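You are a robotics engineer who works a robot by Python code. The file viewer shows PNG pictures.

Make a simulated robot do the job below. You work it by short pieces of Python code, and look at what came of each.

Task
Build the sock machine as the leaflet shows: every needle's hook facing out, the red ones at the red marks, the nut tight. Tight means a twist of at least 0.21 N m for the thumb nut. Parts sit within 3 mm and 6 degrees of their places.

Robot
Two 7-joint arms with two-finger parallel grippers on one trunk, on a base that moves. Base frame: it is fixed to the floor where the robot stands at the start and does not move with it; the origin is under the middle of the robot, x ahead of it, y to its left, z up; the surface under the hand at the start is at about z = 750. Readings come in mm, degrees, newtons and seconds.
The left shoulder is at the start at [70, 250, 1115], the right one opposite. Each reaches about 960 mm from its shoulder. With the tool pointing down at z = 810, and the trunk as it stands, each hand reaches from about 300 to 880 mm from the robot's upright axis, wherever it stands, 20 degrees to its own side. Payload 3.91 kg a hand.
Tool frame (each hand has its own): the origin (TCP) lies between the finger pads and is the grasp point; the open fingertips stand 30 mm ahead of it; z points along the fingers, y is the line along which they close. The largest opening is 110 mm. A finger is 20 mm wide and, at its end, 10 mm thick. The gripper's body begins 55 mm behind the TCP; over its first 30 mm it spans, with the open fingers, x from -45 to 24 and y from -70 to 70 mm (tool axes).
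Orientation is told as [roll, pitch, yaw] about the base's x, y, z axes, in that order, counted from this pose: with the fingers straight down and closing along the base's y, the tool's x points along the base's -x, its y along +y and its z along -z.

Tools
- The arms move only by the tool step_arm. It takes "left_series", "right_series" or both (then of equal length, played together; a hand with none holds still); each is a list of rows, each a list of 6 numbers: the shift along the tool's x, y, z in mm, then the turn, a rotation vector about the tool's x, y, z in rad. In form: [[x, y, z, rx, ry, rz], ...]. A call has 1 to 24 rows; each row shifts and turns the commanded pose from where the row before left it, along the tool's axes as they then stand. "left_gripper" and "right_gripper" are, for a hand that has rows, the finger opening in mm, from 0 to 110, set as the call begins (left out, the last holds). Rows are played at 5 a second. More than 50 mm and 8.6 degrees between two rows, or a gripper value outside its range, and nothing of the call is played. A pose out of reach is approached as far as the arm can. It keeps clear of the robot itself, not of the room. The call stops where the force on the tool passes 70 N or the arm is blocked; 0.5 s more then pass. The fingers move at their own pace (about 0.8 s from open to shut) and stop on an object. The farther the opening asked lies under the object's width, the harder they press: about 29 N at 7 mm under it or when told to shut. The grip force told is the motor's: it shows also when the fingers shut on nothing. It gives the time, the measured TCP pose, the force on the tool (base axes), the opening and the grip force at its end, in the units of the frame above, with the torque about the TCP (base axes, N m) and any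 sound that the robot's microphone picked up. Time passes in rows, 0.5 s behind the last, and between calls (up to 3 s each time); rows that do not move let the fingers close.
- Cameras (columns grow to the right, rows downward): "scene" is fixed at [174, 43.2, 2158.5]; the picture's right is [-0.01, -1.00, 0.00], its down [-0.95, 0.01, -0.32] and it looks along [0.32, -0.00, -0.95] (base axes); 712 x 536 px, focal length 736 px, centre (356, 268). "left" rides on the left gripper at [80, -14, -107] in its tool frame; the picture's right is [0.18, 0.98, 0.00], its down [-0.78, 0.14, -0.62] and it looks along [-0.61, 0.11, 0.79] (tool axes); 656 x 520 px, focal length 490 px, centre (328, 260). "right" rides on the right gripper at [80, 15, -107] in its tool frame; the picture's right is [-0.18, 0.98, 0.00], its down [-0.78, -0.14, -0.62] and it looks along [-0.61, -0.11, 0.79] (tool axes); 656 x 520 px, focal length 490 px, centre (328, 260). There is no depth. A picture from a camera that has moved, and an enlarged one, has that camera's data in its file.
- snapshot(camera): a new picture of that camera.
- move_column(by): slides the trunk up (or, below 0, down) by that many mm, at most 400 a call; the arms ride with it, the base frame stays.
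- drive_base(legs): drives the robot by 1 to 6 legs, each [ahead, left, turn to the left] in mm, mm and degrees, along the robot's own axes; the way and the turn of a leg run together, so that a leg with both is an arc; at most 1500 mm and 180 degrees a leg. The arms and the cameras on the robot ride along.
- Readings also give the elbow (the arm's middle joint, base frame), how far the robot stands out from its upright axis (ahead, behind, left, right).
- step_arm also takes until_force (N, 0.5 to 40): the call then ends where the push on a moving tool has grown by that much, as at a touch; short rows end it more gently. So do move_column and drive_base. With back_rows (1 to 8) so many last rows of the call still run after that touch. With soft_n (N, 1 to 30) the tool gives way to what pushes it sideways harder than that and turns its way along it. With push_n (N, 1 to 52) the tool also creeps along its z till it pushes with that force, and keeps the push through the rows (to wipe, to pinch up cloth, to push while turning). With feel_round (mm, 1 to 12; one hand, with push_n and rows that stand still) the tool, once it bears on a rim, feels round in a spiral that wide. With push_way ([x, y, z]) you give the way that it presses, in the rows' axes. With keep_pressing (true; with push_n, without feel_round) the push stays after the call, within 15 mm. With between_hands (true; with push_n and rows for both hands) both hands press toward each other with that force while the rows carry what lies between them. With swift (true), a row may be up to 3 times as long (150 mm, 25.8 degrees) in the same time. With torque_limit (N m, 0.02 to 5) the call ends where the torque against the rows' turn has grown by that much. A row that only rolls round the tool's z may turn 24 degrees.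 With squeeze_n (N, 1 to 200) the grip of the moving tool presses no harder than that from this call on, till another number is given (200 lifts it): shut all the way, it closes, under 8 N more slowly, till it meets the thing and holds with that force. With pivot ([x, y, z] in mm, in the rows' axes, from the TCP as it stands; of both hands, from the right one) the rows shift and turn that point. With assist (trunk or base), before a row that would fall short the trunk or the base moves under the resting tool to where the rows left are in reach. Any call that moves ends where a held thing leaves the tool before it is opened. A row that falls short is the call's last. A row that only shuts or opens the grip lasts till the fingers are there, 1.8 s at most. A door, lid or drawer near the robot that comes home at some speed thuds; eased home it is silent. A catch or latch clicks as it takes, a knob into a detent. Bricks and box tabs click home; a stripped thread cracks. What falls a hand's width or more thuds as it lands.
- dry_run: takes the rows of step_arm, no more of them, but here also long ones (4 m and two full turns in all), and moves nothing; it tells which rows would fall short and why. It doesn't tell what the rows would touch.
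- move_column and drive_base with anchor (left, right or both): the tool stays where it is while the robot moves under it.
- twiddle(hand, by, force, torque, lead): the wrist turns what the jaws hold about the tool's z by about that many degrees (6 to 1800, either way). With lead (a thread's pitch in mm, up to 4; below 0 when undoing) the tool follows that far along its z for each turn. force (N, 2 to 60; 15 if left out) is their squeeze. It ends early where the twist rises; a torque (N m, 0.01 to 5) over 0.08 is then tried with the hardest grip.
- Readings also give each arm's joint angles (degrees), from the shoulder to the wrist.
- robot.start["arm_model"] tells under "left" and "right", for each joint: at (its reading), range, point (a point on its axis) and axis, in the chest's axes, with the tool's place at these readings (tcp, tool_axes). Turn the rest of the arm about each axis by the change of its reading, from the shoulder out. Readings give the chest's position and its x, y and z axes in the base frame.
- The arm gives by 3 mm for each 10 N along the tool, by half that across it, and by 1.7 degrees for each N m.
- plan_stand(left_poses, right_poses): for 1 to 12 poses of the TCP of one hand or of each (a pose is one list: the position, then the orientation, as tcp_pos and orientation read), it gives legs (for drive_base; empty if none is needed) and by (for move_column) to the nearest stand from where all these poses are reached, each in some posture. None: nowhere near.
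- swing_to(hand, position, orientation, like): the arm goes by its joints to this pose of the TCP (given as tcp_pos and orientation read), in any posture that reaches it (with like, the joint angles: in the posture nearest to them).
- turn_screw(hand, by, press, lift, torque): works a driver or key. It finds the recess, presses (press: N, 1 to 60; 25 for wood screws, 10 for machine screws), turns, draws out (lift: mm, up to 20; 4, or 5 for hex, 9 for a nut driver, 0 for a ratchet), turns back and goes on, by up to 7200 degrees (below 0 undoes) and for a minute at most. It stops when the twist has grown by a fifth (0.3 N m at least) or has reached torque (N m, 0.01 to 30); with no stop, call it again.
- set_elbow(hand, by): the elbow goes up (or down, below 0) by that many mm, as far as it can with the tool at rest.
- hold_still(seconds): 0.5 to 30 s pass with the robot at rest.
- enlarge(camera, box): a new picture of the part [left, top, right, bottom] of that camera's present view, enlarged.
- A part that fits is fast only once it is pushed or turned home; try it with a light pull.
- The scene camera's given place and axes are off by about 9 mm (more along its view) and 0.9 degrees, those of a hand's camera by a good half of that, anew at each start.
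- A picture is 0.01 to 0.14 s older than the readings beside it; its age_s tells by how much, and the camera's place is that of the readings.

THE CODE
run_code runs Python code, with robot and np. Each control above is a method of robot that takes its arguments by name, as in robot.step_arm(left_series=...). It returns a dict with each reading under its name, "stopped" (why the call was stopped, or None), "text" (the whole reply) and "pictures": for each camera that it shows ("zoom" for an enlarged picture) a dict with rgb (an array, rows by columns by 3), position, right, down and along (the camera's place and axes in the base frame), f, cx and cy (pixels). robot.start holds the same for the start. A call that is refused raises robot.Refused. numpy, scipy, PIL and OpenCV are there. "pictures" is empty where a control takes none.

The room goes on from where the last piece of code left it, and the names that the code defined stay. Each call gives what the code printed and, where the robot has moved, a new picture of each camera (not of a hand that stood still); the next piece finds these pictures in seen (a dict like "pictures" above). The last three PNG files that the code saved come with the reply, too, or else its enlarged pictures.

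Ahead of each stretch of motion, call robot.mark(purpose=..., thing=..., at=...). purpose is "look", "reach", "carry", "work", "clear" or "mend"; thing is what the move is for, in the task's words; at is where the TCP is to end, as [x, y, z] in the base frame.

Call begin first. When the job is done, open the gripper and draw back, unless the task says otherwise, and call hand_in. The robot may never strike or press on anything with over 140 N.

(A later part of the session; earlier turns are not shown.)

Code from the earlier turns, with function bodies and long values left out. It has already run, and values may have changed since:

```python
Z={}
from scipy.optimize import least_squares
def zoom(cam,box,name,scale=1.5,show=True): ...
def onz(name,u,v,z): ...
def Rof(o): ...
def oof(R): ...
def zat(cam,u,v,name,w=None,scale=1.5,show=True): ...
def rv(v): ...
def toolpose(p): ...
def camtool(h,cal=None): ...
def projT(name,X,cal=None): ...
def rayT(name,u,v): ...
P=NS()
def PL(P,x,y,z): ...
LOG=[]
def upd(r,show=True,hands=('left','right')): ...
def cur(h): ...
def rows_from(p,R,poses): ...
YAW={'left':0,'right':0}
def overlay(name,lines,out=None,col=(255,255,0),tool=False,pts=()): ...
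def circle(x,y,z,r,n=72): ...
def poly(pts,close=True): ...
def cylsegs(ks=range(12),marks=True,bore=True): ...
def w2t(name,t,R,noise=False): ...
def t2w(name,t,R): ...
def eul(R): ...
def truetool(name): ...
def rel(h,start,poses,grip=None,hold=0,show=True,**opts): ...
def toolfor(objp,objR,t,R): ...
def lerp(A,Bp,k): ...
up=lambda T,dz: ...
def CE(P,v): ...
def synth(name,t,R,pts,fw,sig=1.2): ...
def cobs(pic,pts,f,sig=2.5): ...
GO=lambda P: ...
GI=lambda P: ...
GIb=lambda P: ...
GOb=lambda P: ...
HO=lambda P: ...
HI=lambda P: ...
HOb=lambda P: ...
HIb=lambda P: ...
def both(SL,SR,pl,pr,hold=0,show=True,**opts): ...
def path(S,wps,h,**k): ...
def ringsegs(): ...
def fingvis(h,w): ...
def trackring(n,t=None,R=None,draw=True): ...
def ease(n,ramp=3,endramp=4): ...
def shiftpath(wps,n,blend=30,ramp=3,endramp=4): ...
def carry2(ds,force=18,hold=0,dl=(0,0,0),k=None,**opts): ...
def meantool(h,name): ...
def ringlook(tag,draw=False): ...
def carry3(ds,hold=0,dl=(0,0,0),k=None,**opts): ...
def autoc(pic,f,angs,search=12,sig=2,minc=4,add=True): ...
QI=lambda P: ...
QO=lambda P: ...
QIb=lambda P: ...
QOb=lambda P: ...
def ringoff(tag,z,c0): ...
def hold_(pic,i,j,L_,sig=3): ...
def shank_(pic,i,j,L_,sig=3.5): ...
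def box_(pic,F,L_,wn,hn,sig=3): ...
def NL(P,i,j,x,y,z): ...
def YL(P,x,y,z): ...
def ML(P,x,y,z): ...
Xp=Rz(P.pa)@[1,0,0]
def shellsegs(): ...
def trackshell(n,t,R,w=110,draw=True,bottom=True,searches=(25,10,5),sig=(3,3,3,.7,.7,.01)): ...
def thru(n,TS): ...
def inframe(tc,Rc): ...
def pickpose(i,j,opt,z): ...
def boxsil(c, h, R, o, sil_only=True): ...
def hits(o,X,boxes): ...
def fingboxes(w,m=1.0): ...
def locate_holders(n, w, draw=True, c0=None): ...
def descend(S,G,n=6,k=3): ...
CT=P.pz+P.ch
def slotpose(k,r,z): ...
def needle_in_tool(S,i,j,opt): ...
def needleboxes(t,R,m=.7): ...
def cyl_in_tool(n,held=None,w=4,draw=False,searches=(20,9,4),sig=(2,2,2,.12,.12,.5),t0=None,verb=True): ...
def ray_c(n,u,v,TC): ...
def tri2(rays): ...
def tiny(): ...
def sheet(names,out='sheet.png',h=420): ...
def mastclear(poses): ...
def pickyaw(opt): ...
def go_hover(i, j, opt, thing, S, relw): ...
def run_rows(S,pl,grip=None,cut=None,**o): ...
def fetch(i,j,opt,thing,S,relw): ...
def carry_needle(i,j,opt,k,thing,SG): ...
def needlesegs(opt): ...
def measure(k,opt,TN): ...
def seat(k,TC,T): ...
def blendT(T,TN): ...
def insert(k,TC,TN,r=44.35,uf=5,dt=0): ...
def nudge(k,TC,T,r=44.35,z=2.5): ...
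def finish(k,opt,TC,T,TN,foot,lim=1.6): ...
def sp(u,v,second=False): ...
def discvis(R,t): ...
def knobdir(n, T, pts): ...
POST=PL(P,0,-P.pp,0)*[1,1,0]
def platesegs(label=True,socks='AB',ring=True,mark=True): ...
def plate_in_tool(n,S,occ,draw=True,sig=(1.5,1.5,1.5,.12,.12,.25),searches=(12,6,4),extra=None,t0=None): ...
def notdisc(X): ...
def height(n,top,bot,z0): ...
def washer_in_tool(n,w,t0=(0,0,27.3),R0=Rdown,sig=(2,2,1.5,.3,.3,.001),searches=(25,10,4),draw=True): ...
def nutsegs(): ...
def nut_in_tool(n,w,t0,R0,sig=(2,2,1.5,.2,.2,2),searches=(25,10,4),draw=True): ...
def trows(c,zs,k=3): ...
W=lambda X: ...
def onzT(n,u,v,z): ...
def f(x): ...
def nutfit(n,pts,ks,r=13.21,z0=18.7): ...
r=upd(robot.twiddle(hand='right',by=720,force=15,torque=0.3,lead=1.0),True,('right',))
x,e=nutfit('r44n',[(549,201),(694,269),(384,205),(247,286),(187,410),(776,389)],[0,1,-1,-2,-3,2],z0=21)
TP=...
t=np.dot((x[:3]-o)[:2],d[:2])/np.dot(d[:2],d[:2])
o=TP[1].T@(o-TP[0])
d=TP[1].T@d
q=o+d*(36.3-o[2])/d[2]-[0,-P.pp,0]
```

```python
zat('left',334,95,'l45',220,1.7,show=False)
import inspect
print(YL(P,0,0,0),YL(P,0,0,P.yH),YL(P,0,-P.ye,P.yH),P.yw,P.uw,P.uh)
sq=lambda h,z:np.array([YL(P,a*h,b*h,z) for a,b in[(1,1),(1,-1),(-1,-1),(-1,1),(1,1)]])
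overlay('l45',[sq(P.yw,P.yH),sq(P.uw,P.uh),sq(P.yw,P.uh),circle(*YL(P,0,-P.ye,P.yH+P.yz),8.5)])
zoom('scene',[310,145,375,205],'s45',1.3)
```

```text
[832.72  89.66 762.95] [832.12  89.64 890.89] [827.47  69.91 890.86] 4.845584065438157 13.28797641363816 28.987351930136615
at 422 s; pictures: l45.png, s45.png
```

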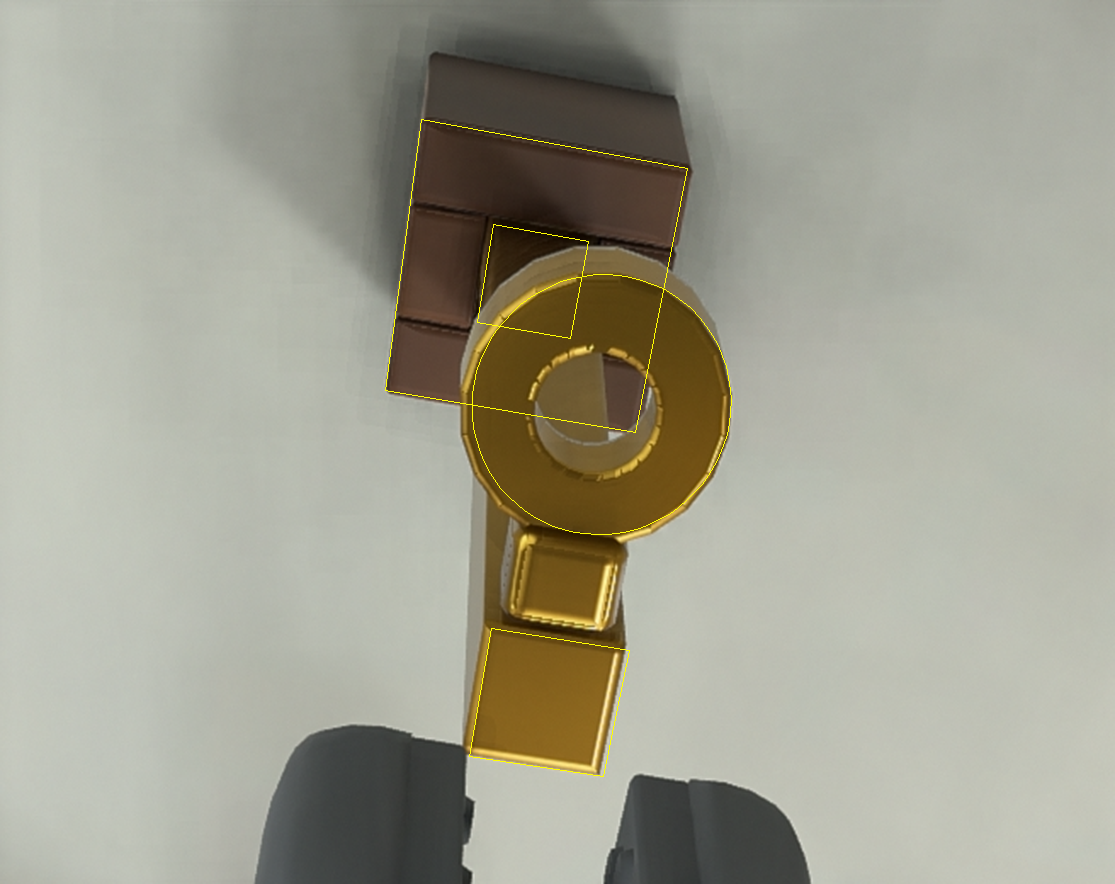

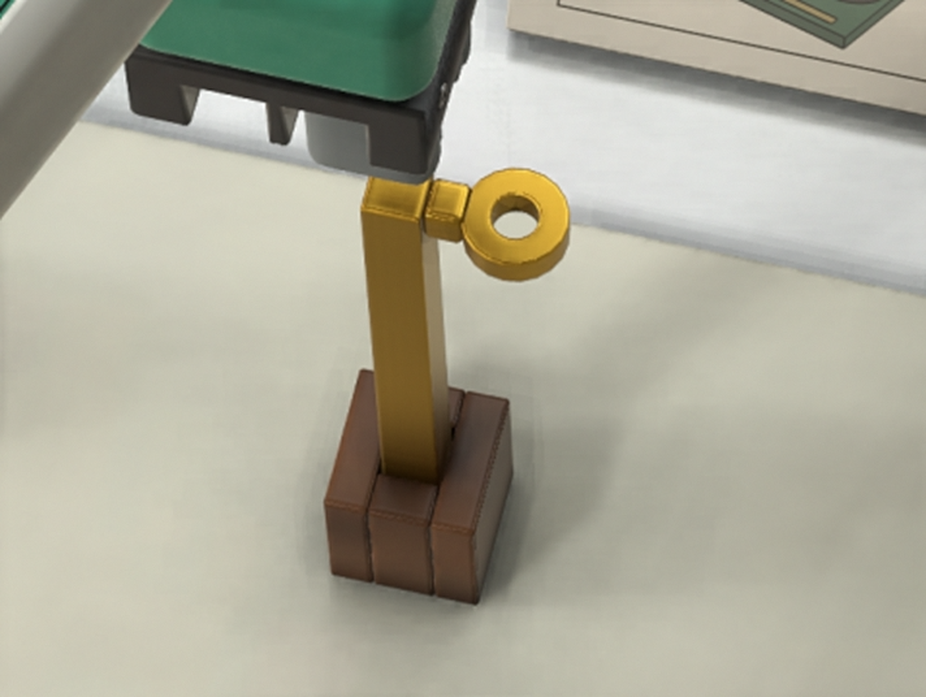

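```python
a,B=toolpose(Z['l45']); zt=(B.T@(YL(P,0,0,P.yH)-a))[2]; top=onzT('l45',547,701,zt); print('top in tool',top,oof(B))
SLc=(YL(P,0,0,P.yH)-B@top,Rof([0,0,76.4])); GL=(YL(P,0,0,P.yH)-[0,0,2],Rof([0,0,76.7]))
n=12; u=np.array([1,4,10,17,25,33,41,47.5,52.5,56,58,59])/59
pl=[((SLc[0]+(GL[0]-SLc[0])*[1,1,0]*min(1,(i+1)/4)+(GL[0]-SLc[0])*[0,0,1]*k),Rof([0,0,76.4+.3*min(1,(i+1)/4)])) for i,k in enumerate(u)]
SR=cur('right'); SR=(SR[0],Rof([0,0,-118.7])); YAW['right']=-118.7
PARKR=np.array([490,-350,985.])
pr=[(SR[0]+[0,0,z],SR[1]) for z in(4,15,32)]
pr+=path(pr[-1],[(SR[0]+[-2,-10,75],-116),(PARKR,-100)],'right',n=9,v=35,a=8,blend=28,ramp=.8,endramp=3.5)
for p,q in zip(pl,pr): print(p[0].round(1),q[0].round(),oof(q[1]).round())
robot.mark(purpose='reach',thing='yellow yarn guide (left hand); right hand draws back from the thumb nut',at=[832,90,889])
r=both(SLc,SR,pl,pr,left_gripper=24); YAW['left']=76.7; YAW['right']=-100
zat('left',334,150,'l46',320,1.7)
```

```text
top in tool [ 0.63  1.8  57.96] [ 0.06  0.12 76.25]
[833.6  89.9 947.8] [ 524. -152.  874.] [   0.    0. -119.]
[833.1  89.8 944.8] [ 524. -152.  885.] [   0.    0. -119.]
[832.6  89.7 938.7] [ 524. -152.  902.] [   0.    0. -119.]
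[832.1  89.6 931.6] [ 522. -160.  932.] [   0.    0. -117.]
[832.1  89.6 923.4] [ 518. -186.  950.] [   0.    0. -114.]
[832.1  89.6 915.3] [ 512. -216.  956.] [   0.    0. -111.]
[832.1  89.6 907.2] [ 507. -247.  963.] [   0.    0. -109.]
[832.1  89.6 900.6] [ 502. -277.  969.] [   0.    0. -106.]
[832.1  89.6 895.5] [ 497. -308.  976.] [   0.    0. -104.]
[832.1  89.6 891.9] [ 493. -331.  981.] [   0.    0. -102.]
[832.1  89.6 889.9] [ 491. -345.  984.] [   0.    0. -100.]
[832.1  89.6 888.9] [ 490. -350.  985.] [   0.    0. -100.]
t 425.6 stopped None
 left [833.0, 89.4, 888.3] [0.2, 0.1, 76.3] F[0.2, -0.5, -0.4] T[0.03, 0.02, 0.0] w 24.2 g 0.0 q [86, 34, -86, 58, 86, -89, 112]
 right [490.1, -350.1, 987.0] [0.1, -0.3, -100.0] F[0.5, -0.6, 0.0] T[-0.03, -0.01, 0.0] w 40.1 g 0.1 q [87, 43, -76, 113, -87, 102, -22]
  | left joints allow a turn about the tool's z of: [280.0, -60.0]
  | right joints allow a turn about the tool's z of: [190.0, -150.0]
at 426 s; pictures: scene, right, left, l46.png
```

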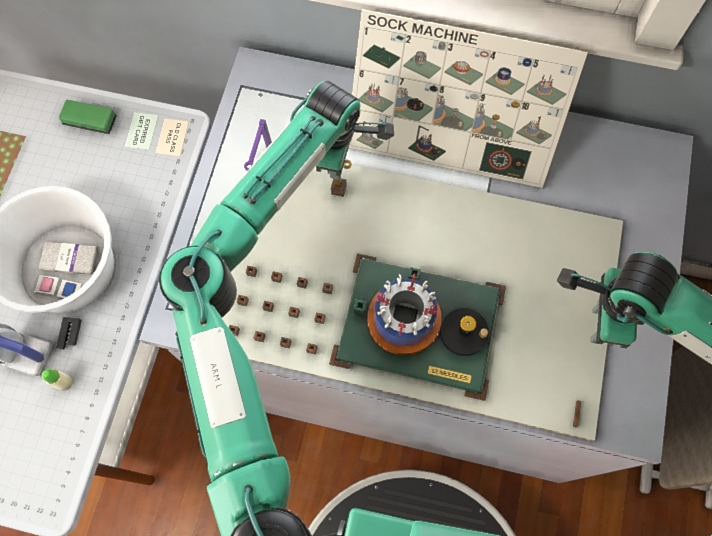

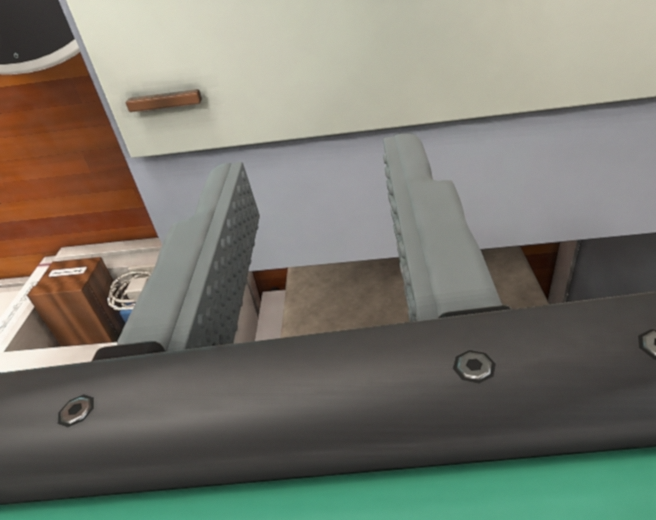

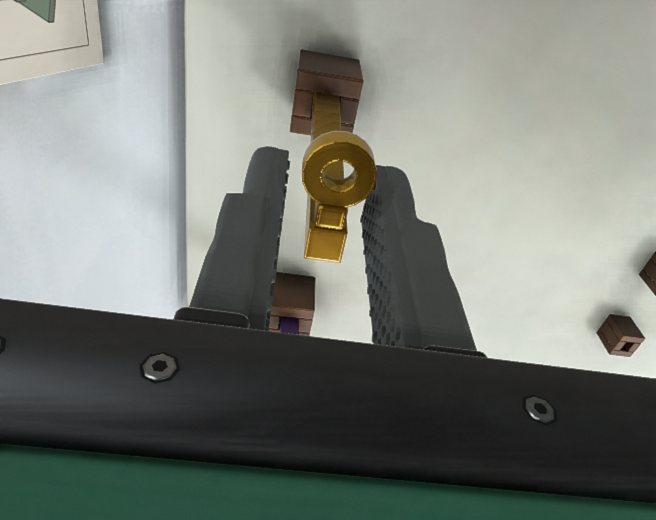

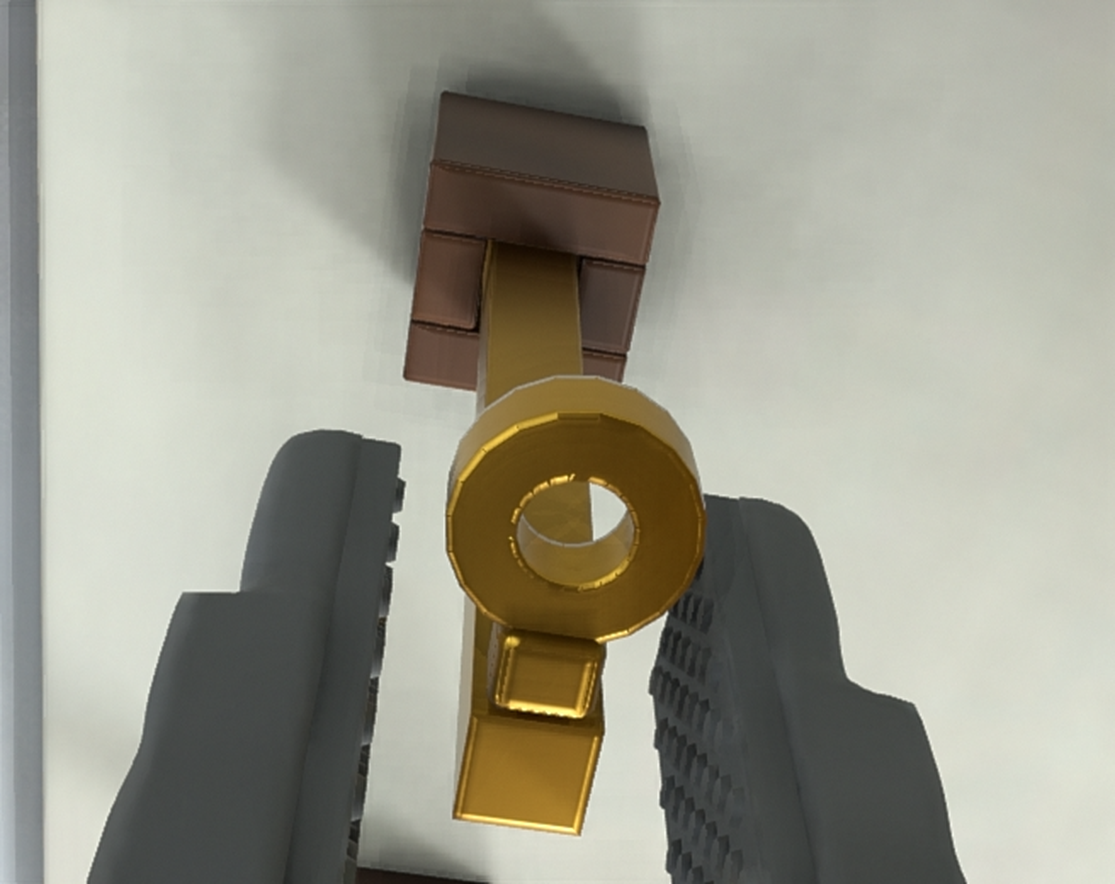

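```python
cl,_=camtool('left')
# guide frame: origin at the top's centre, x toward the eye, z down the post
def gfit(n,corn,more=None,z0=-2,hw=5.0):
    C=np.array([(hw,-hw,0),(hw,hw,0),(-hw,hw,0),(-hw,-hw,0)])
    def f(x):
        R=rv(x[3:6]); r=[(projT(n,C@R.T+x[:3])-corn).ravel()/1.5,[(x[2]-z0)/.7],x[3:6]/2]
        for X,uv in(more or []): r.append((projT(n,R@np.array(X,float)+x[:3])-uv)/1.5)
        return np.concatenate(r)
    s=least_squares(f,[0,0,z0,0,0,0]); return s.x,np.abs(s.fun).max()
x,e=gfit('l46',[(470,712),(603,722),(582,837),(452,820)],more=[((5,-5,99),(493,240)),((5,5,99),(578,256))],hw=4.95); print(x,e,'foot',x[:3]+rv(x[3:])@[0,0,128])
a,B=toolpose(Z['l46']); print(B.T@(YL(P,0,0,P.yH)-a),B.T@(YL(P,0,0,0)-a))
zoom('scene',[432,295,512,365],'s46',1.4)
```

```text
[ 1.07 -0.54 -2.51 -0.12 -0.53 -1.86] 3.2506812166541295 foot [ -0.12  -0.26 125.48]
[-1.76  1.53 -2.06] [ -2.06   0.78 125.88]
at 426 s; pictures: s46.png
```

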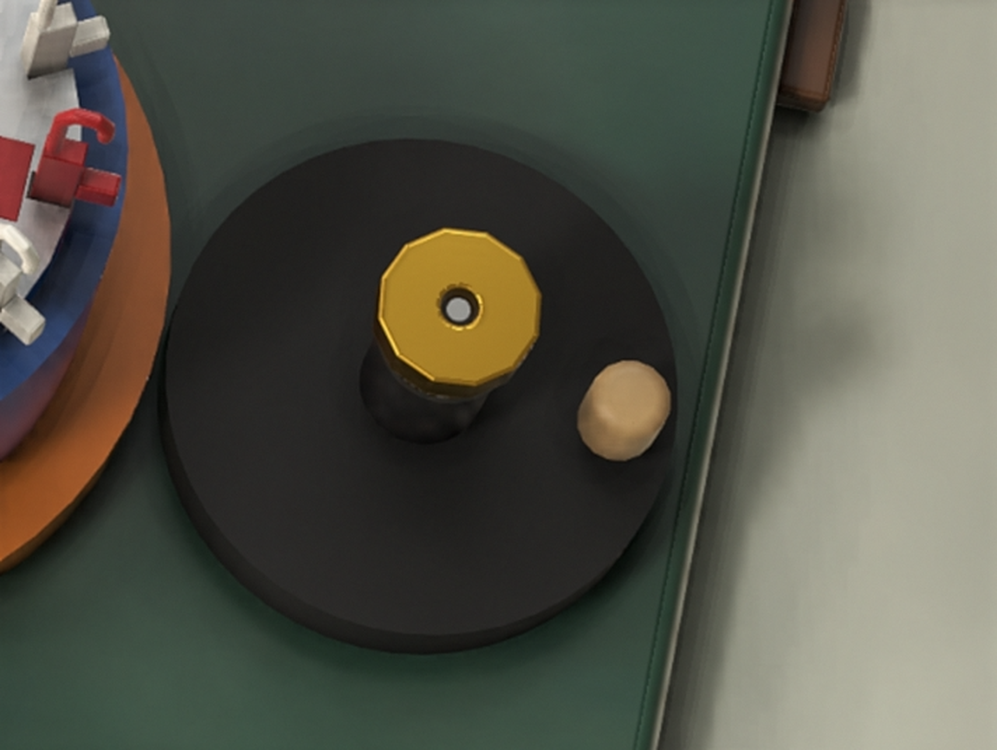

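```python
kb=onz('s46',618,421,P.pz+14.9); wc=onz('s46',422,387,P.pz+14.9); print('knob dir (plate frame)',np.degrees(np.arctan2(*(kb-wc)[1::-1]))-P.pa,'wheel centre off',wc[:2]-POST[:2])
S=(np.array([P.yx,P.yy,888.5]),Rof([0,0,76.5]))
SA=PL(P,87,0,0)*[1,1,0]; hv=SA+[0,0,808.3+9+125.5]
pl=[S,S]+[(S[0]+[0,0,z],S[1]) for z in(3,10,21,34,48)]
pl+=path(pl[-1],[(S[0]+[0,0,74],74),(SA+Xp*14+[0,0,962],-10),(hv,-13.3)],'left',v=27,a=8,blend=[14,22],ramp=.8,endramp=4.5)
print(len(pl),mastclear(pl))
for a in pl: print(a[0].round(),oof(a[1]).round())
robot.mark(purpose='carry',thing='yellow yarn guide',at=[635,-59,906])
r=rel('left',S,pl,grip=0); YAW['left']=-13.3
zat('left',330,120,'l47',320,1.7)
```

```text
knob dir (plate frame) -86.9605859272742 wheel centre off [-0.59 -0.41]
22 72.65754148262147
[833.  90. 888.] [ 0.  0. 76.]
[833.  90. 888.] [ 0.  0. 76.]
[833.  90. 892.] [ 0.  0. 76.]
[833.  90. 898.] [ 0.  0. 76.]
[833.  90. 910.] [ 0.  0. 76.]
[833.  90. 922.] [ 0.  0. 76.]
[833.  90. 936.] [ 0.  0. 76.]
[829.  87. 960.] [ 0.  0. 73.]
[813.  74. 962.] [ 0.  0. 65.]
[797.  60. 962.] [ 0.  0. 58.]
[781.  47. 962.] [ 0.  0. 50.]
[765.  33. 962.] [ 0.  0. 43.]
[748.  20. 962.] [ 0.  0. 35.]
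[732.   6. 962.] [ 0.  0. 28.]
[716.  -7. 962.] [ 0.  0. 21.]
[699. -20. 962.] [ 0.  0. 13.]
[683. -34. 962.] [0. 0. 6.]
[667. -47. 962.] [ 0.  0. -2.]
[653. -57. 960.] [ 0.  0. -8.]
[642. -61. 953.] [  0.   0. -12.]
[637. -59. 946.] [  0.   0. -13.]
[635. -59. 943.] [  0.   0. -13.]
t 430.6 stopped None
 left [634.8, -60.3, 942.7] [0.2, 0.1, -13.1] F[-0.4, 0.4, -1.1] T[0.01, -0.02, 0.0] w 9.5 g 28.4 q [90, 34, -86, 97, 90, -94, 62]
  | left joints allow a turn about the tool's z of: [230.0, -110.0]
at 431 s; pictures: scene, left, l47.png
```

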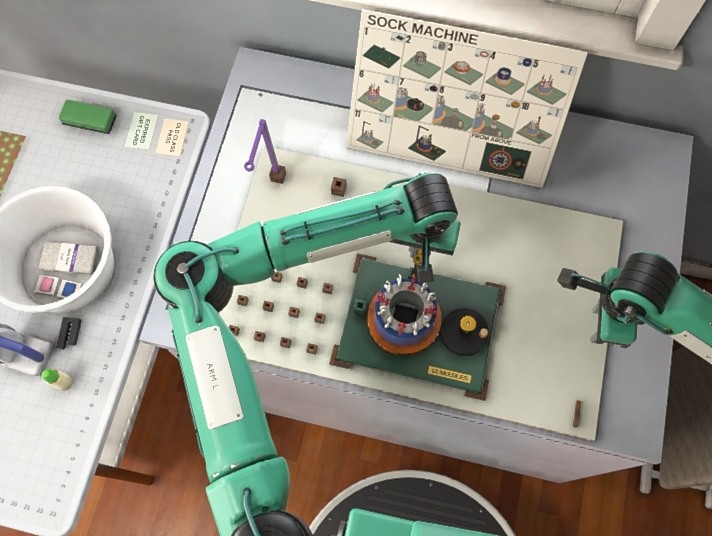

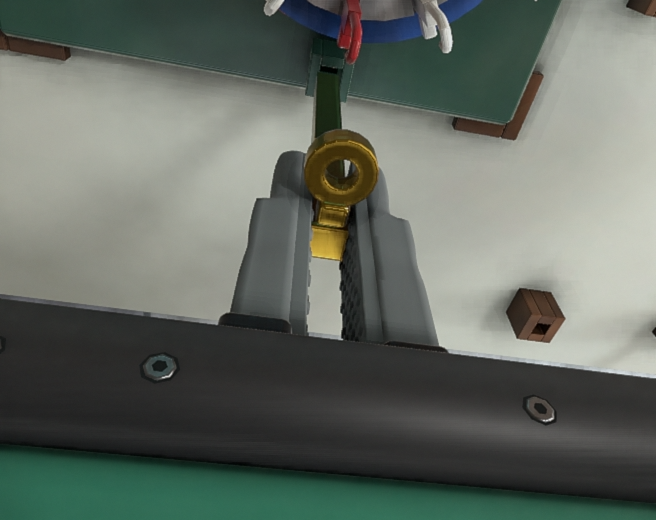

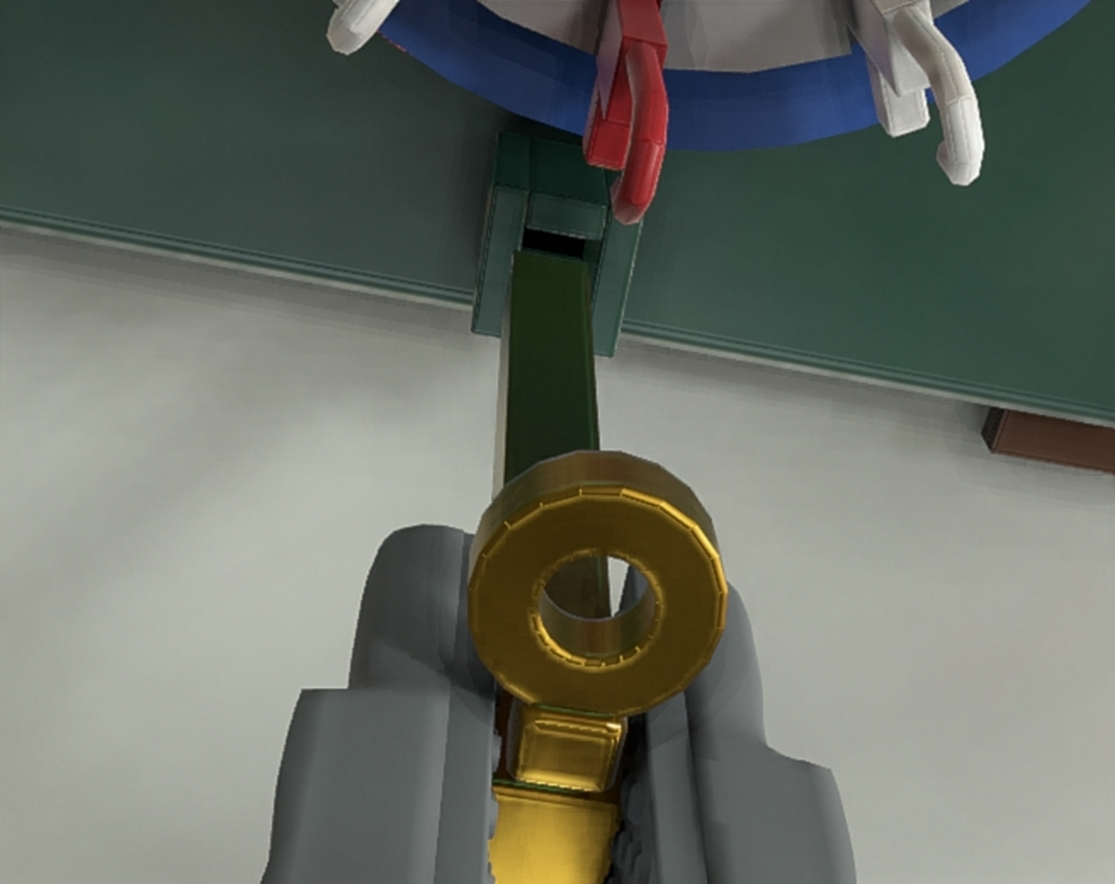

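```python
zat('left',330,72,'l47s',110,1.7)
zat('left',338,195,'l47t',190,1.5)
```

```text
at 431 s; pictures: l47s.png, l47t.png
```

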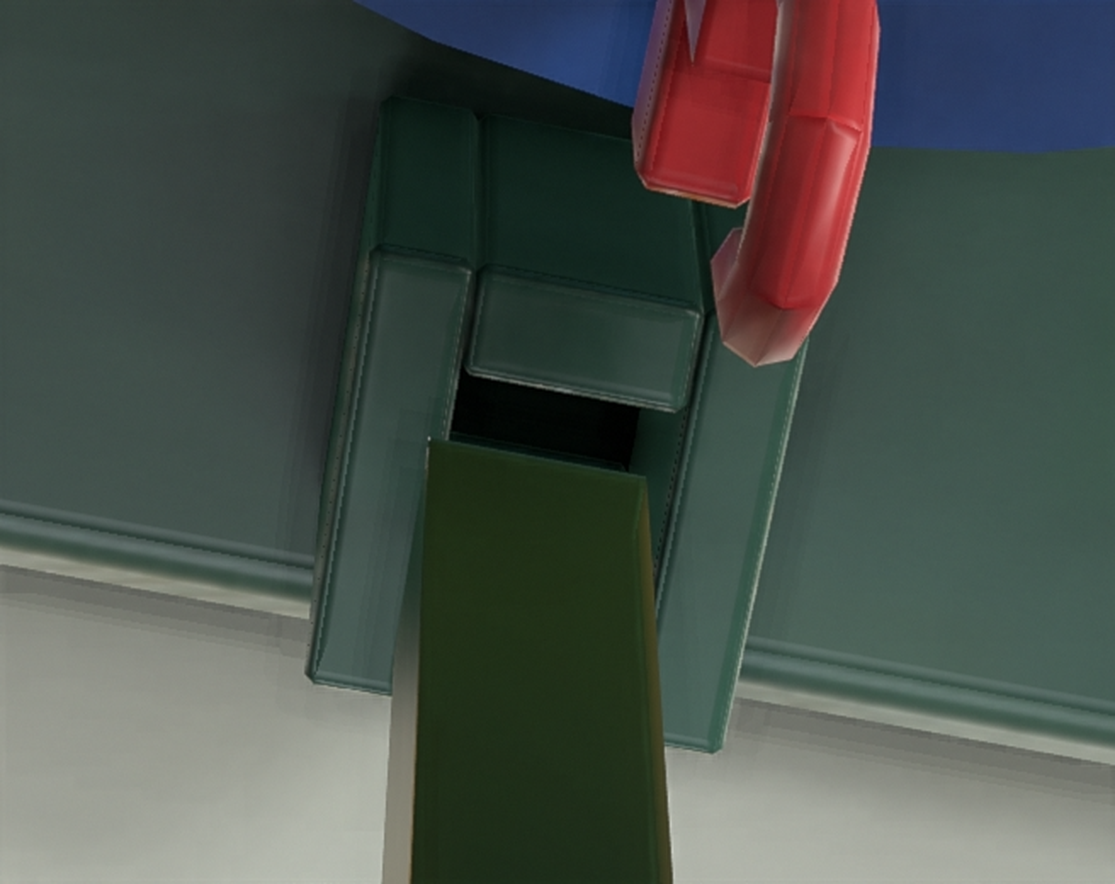

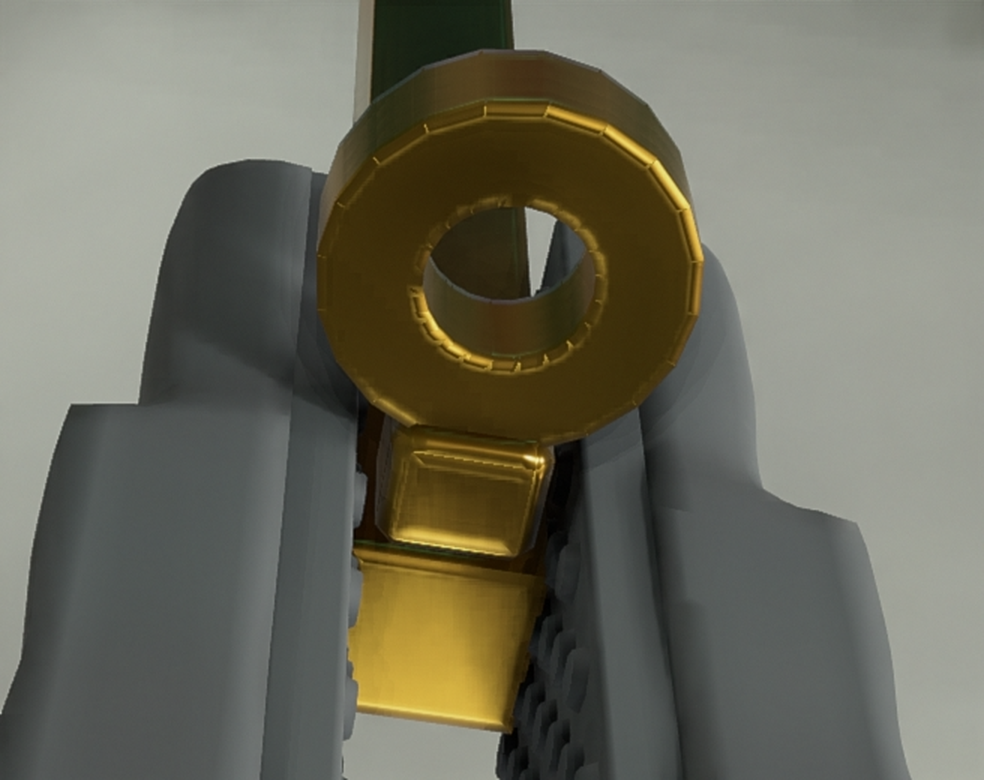

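```python
a,B=toolpose(Z['l47s']); sa=B.T@(PL(P,87,0,P.sh)-a); print('socket by reading',sa)
for z in(123,125.5,128):
    f1,f2=onzT('l47s',429,436,z),onzT('l47s',647,476,z); print(z,f1,f2,'centre',(f1+f2)/2-[np.linalg.norm(f1-f2)/2,0,0],'w',np.linalg.norm(f1-f2))
z=sa[2]
for nm,uv in dict(nl=(372,248),fl=(309,684),fr=(721,753),il=(466,373),ir=(686,412),wl=(479,266),wr=(704,305)).items(): print(nm,onzT('l47s',*uv,z))
print('top far edge',onzT('l47t',357,712,-2.5),onzT('l47t',510,733,-2.5),'before',onzT('l46',452,820,-2.5),onzT('l46',582,837,-2.5))
print('eye',onzT('l47t',510,285,-.7),'before',onzT('l46',575,533,-.7))
# the post's near-left long edge before and after
print(onzT('l47s',412,880,69),onzT('l47s',672,880,69))
```

```text
socket by reading [ -0.69   3.48 135.36]
123 [  5.42  -5.25 123.  ] [  5.41   4.65 123.  ] centre [  0.47  -0.3  123.  ] w 9.899232677036217
125.5 [  4.65  -5.16 125.5 ] [  4.65   4.85 125.5 ] centre [ -0.35  -0.16 125.5 ] w 10.008401794474926
128 [  3.89  -5.07 128.  ] [  3.89   5.05 128.  ] centre [ -1.17  -0.01 128.  ] w 10.117570911913637
nl [  9.51  -8.77 135.36]
fl [-10.95  -8.62 135.36]
fr [-10.75  11.72 135.36]
il [  4.79  -3.58 135.36]
ir [  4.86   6.86 135.36]
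wl [  9.6   -3.8  135.36]
wr [  9.73   6.74 135.36]
top far edge [-3.36 -3.28 -2.5 ] [-3.33  4.59 -2.5 ] before [-4.16 -5.33 -2.5 ] [-4.05  4.6  -2.5 ]
eye [20.7  -0.11 -0.7 ] before [20.24 -0.62 -0.7 ]
[ 6.42 -5.2  69.  ] [ 8.06  3.99 69.  ]
at 431 s; pictures: none, as the robot has not moved
```

```python
robot.mark(purpose='carry',thing='yellow yarn guide',at=[635,-59,906])
r=upd(robot.step_arm(left_series=trows([0,1.7,0],[2.5,5.5,7.2],k=2)),True,('left',))
zat('left',330,72,'l48s',110,1.7)
```

```text
t 431.5 stopped None
 left [634.1, -58.2, 936.0] [0.2, 0.0, -13.0] F[0.8, 0.3, -1.6] T[-0.02, 0.0, 0.01] w 9.5 g 29.0 q [89, 35, -86, 98, 89, -93, 62]
  | left joints allow a turn about the tool's z of: [230.0, -110.0]
at 432 s; pictures: scene, left, l48s.png
```

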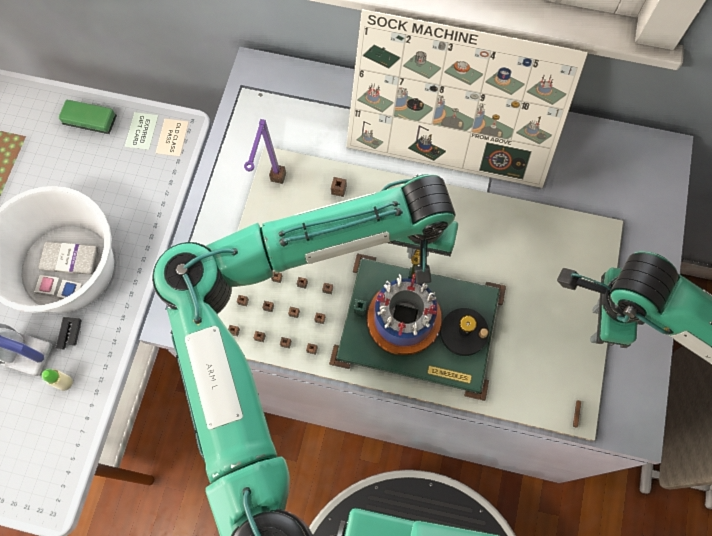

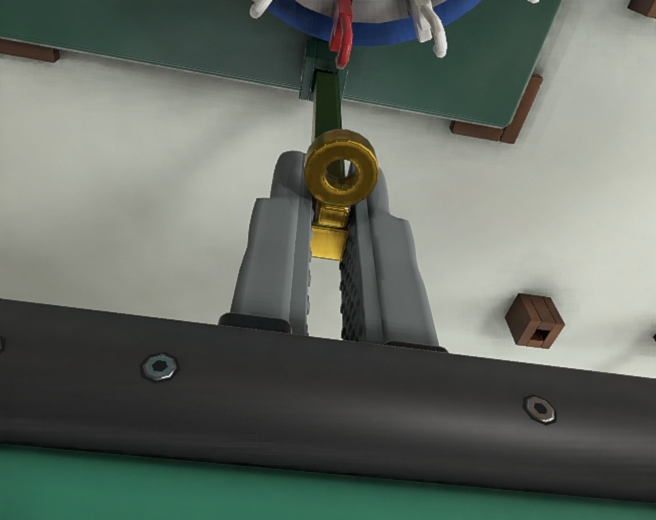

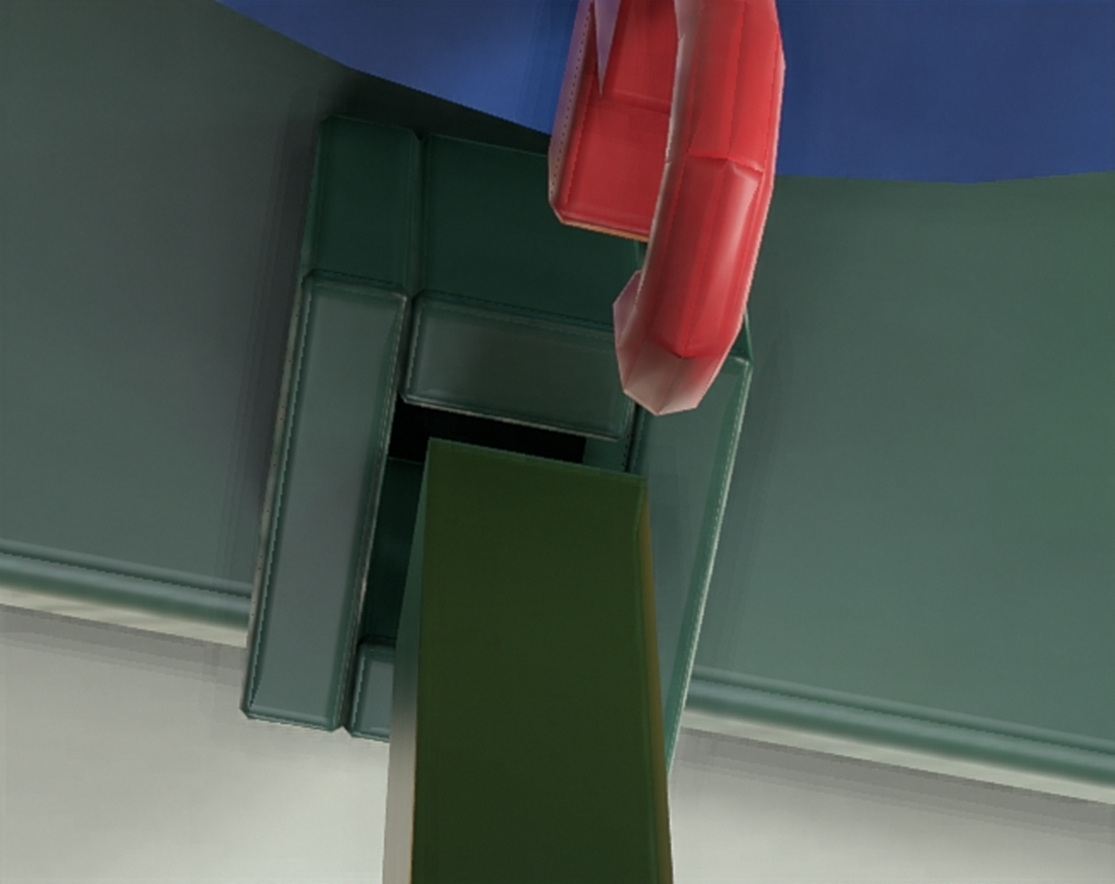

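```python
z=128.2
for nm,uv in dict(nl=(304,274),fl=(241,717),nr=(753,359),il=(401,401),wl=(414,290),fil=(358,641)).items(): print(nm,onzT('l48s',*uv,z))
print(toolpose(Z['l48s'])[0],oof(toolpose(Z['l48s'])[1]),toolpose(Z['l47s'])[0],oof(toolpose(Z['l47s'])[1]))
print([ (l['left_joint angles'],l['chest position']) for l in LOG[-2:]])
tiny()
```

```text
nl [  9.82 -11.72 128.2 ]
fl [-10.5  -11.68 128.2 ]
nr [  9.76   8.79 128.2 ]
il [  5.14  -6.57 128.2 ]
wl [ 10.01  -6.77 128.2 ]
fil [ -5.98  -6.8  128.2 ]
[633.95 -57.65 937.12] [  0.22   0.03 -12.96] [633.97 -62.37 943.7 ] [  0.1    0.09 -13.13]
[([89.5, 34.2, -85.9, 97.3, 89.8, -93.9, 62.1], [22.0, -72.2, 1113.0]), ([88.9, 34.6, -86.1, 97.5, 89.3, -93.4, 61.8], [22.1, -72.2, 1113.0])]
at 432 s; pictures: x.png
```

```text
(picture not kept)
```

```python
yz=[(-.6,.8),(-1.0,1.6),(-1.2,2.4),(-1.35,3.1),(-1.5,3.8),(-1.65,4.5),(-1.65,5.6),(-1.6,7.3),(-1.5,10),(-1.4,13.5),(-1.35,17.5),(-1.3,21.5),(-1.3,25),(-1.3,28),(-1.3,30),(-1.3,31.7),(-1.3,33.4),(-1.3,35),(-1.3,36.5)]
F=np.array([-.35,-.16,125.5]); pl=[]
for y,z in yz:
    R=rv([0,.65*np.clip((z-5.6)/10,0,1),0]); pl.append((F+[0,y,z]-R@F,R))
rows=rows_from(np.zeros(3),np.eye(3),pl)
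robot.mark(purpose='carry',thing='yellow yarn guide',at=[635,-59,906])
r=upd(robot.step_arm(left_series=rows,until_force=9),True,('left',))
zat('left',330,120,'l49',300,1.6)
```

```text
t 435.8 stopped stopped in row 19 (left hand): the force on the tool changed by as much as was asked; the commanded pose now lies on the row's line, as far along as the tool got
 left [635.3, -59.8, 908.0] [0.0, 0.5, -13.0] F[1.0, -0.1, 0.1] T[-0.01, -0.09, 0.0] w 9.5 g 29.0 q [86, 34, -87, 97, 87, -92, 62]
  | left joints allow a turn about the tool's z of: [230.0, -110.0]
  | stopped in row 19 (left hand): the force on the tool changed by as much as was asked; the commanded pose now lies on the row's line, as far along as the tool got
at 436 s; pictures: scene, left, l49.png
```

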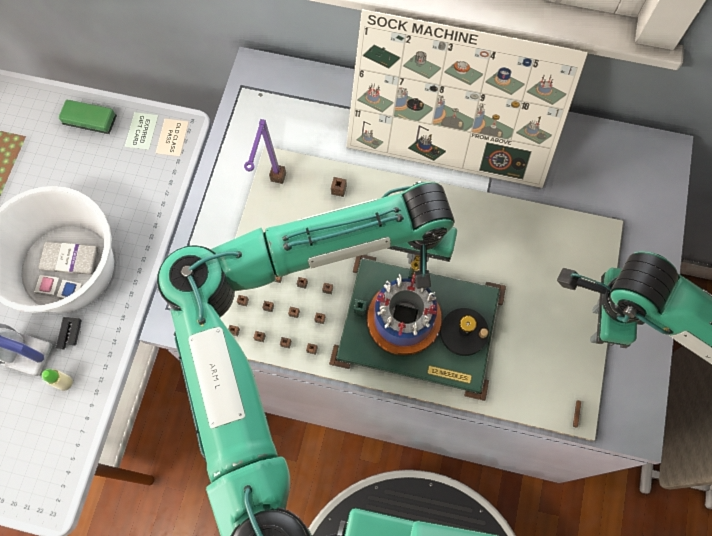

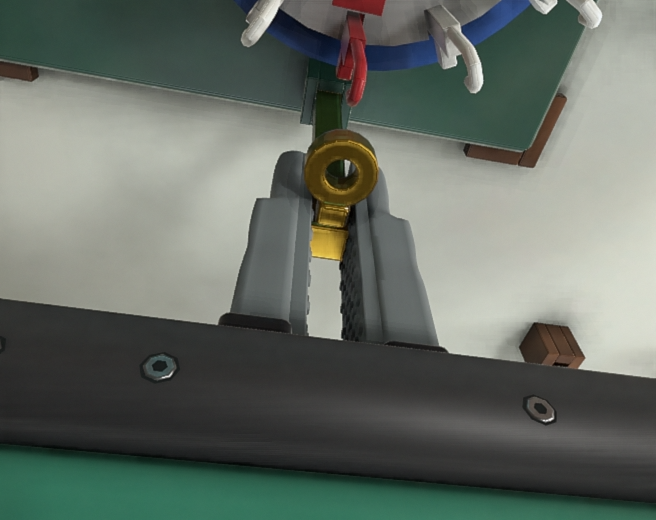

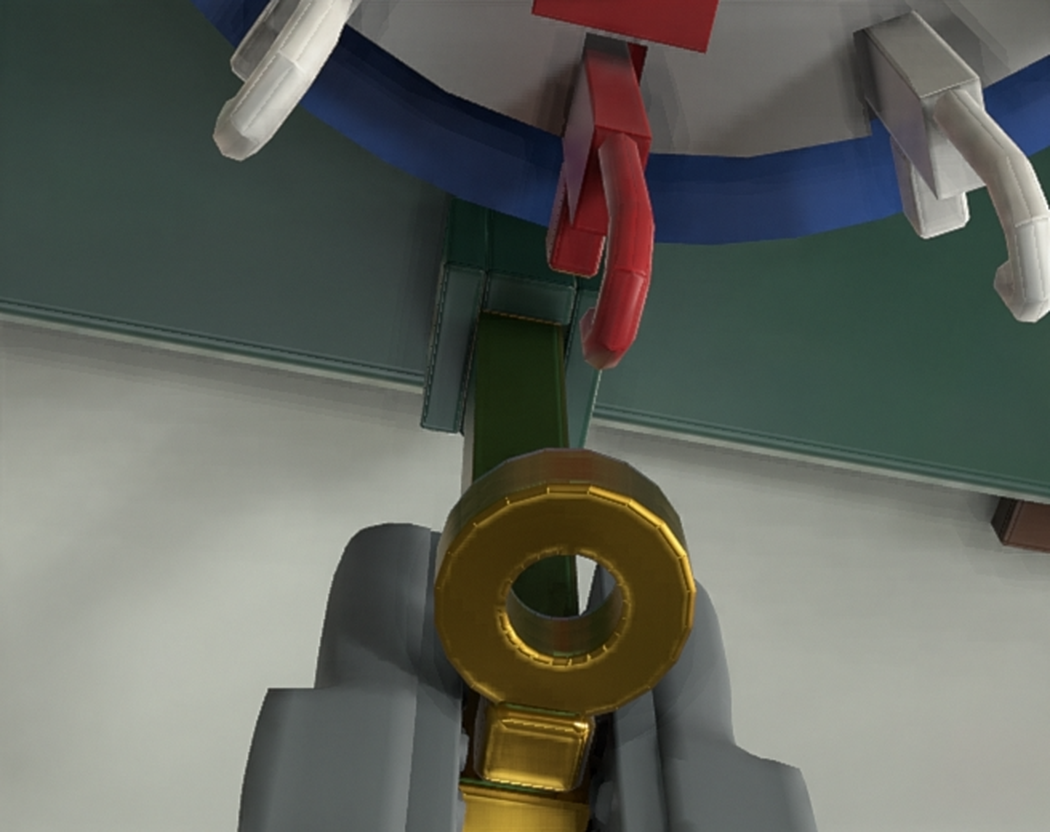

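```python
zat('left',328,98,'l49s',110,1.5)
n='l49'; zat('left',328,120,'l49w',640,1.8,show=False)
TC=cyl_in_tool('l49w',w=9.5,draw=False)
print('cyl top in tool',TC[0],'tool in cyl',inframe(*TC)[0],'=> TCP z',inframe(*TC)[0][2]+CT)
for z in(97,98,99,100): print(z,onzT('l49',421,427,z),onzT('l49',444,266,z),onzT('l49',483,310,z))
```

```text
l49w edge pts 22 inl 22 med 0.33 dx [ 1.42 -1.46 -0.29  0.   -0.    0.  ]
cyl top in tool [87.1   0.83 44.62] tool in cyl [87.48  1.   43.87] => TCP z 909.1361011954397
97 [-9.23 -9.76 97.  ] [10.37 -9.91 97.  ] [ 6.17 -4.66 97.  ]
98 [-9.65 -9.74 98.  ] [10.05 -9.9  98.  ] [ 5.83 -4.62 98.  ]
99 [-10.07  -9.73  99.  ] [ 9.73 -9.88 99.  ] [ 5.49 -4.57 99.  ]
100 [-10.48  -9.71 100.  ] [  9.41  -9.86 100.  ] [  5.15  -4.53 100.  ]
at 436 s; pictures: l49s.png
```

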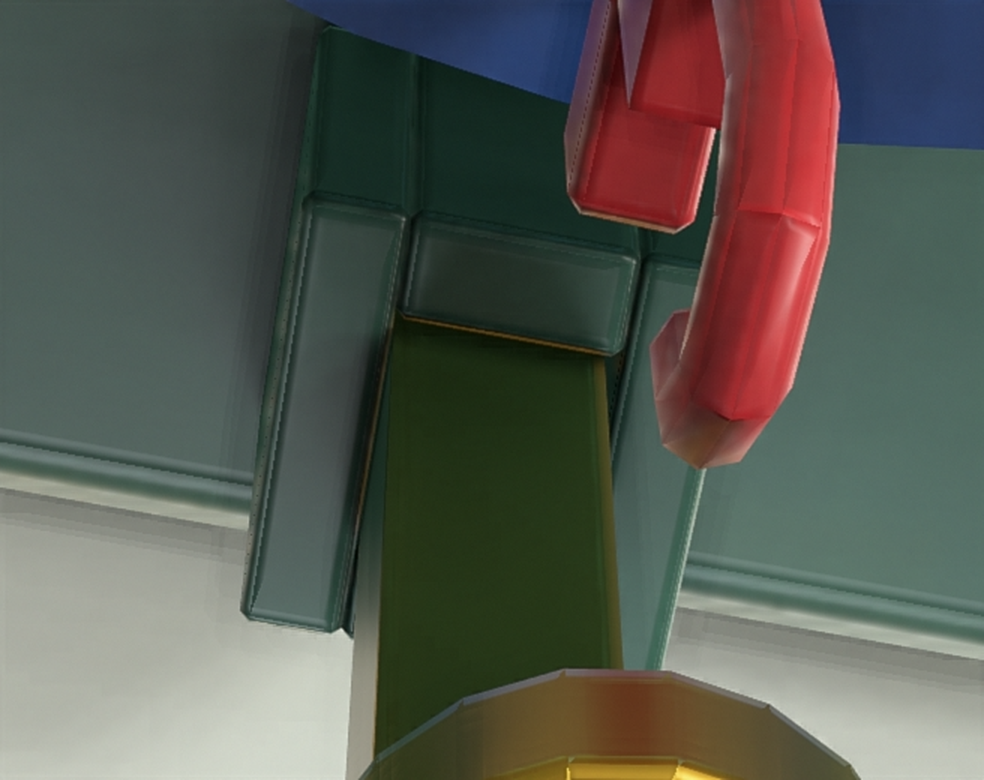

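```python
MT=ML(P,0,0,P.mH); MF=ML(P,0,0,0); print(MT,MF,ML(P,-P.me,0,P.mH))
RM=Rof([0,0,-13.3])@rv([0,-1.9,0]); print(RM[:,2],(MF-MT)/np.linalg.norm(MF-MT),oof(RM))
S=(SA+[0,0,908.3],Rof([0,0,-13.1])@rv([0,.6,0]))
hv=MT-RM[:,2]*56
pl=[S]+[(S[0]+[0,0,z],S[1]) for z in(4,14,30,47)]
o=oof(RM)
pl+=path(pl[-1],[(S[0]+[6,8,85],-13.2),(hv*[1,1,0]+[-60,-75,1066],-13.3,o[:2]),(hv+[0,0,8],-13.3,o[:2]),(hv,-13.3,o[:2])],'left',v=36,a=8,blend=[25,45,8],ramp=.8,endramp=5)
print(len(pl))
for a in pl: print(a[0].round(),oof(a[1]).round(1),round(mastclear([a])))
print(robot.dry_run(left_series=rows_from(*S,pl))['text'])
robot.mark(purpose='reach',thing='purple mast',at=[855,218,998])
r=rel('left',S,pl,grip=26); YAW['left']=-13.3
zat('left',330,130,'l50',340,1.7)
```

```text
[ 855.29  218.35 1000.82] [862.5  216.29 762.95] [770.2  238.41 997.89]
[ 0.03 -0.01 -1.  ] [ 0.03 -0.01 -1.  ] [ -0.   -1.9 -13.3]
19
[635. -59. 908.] [ -0.    0.6 -13.1] 248
[635. -59. 912.] [ -0.    0.6 -13.1] 248
[635. -59. 922.] [ -0.    0.6 -13.1] 248
[635. -59. 938.] [ -0.    0.6 -13.1] 248
[635. -59. 955.] [ -0.    0.6 -13.1] 248
[642. -50. 987.] [  0.    0.1 -13.2] 236
[ 660.  -26. 1002.] [  0.   -0.2 -13.2] 208
[ 681.   -1. 1012.] [  0.   -0.5 -13.2] 177
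[ 701.   25. 1022.] [  0.   -0.7 -13.2] 146
[ 721.   51. 1031.] [ -0.   -1.  -13.3] 116
[ 741.   76. 1041.] [ -0.   -1.2 -13.3] 86
[ 761.  102. 1050.] [ -0.   -1.5 -13.3] 57
[ 781.  128. 1059.] [  0.   -1.7 -13.3] 27
[ 802.  154. 1064.] [ -0.   -1.9 -13.3] -4
[ 822.  179. 1065.] [ -0.   -1.9 -13.3] -24
[ 837.  198. 1065.] [  0.   -1.9 -13.3] -34
[ 848.  212. 1065.] [  0.   -1.9 -13.3] -50
[ 853.  219. 1061.] [  0.   -1.9 -13.3] -58
[ 853.  219. 1057.] [  0.   -1.9 -13.3] -58
every row is in reach
t 440.3 stopped None
 left [855.3, 219.4, 1056.5] [-0.2, -1.8, -13.6] F[1.5, 0.5, 0.5] T[0.01, -0.01, 0.01] w 25.8 g 0.1 q [98, 39, -83, 47, 86, -101, 6]
  | left joints allow a turn about the tool's z of: [170.0, -160.0]
at 440 s; pictures: scene, left, l50.png
```

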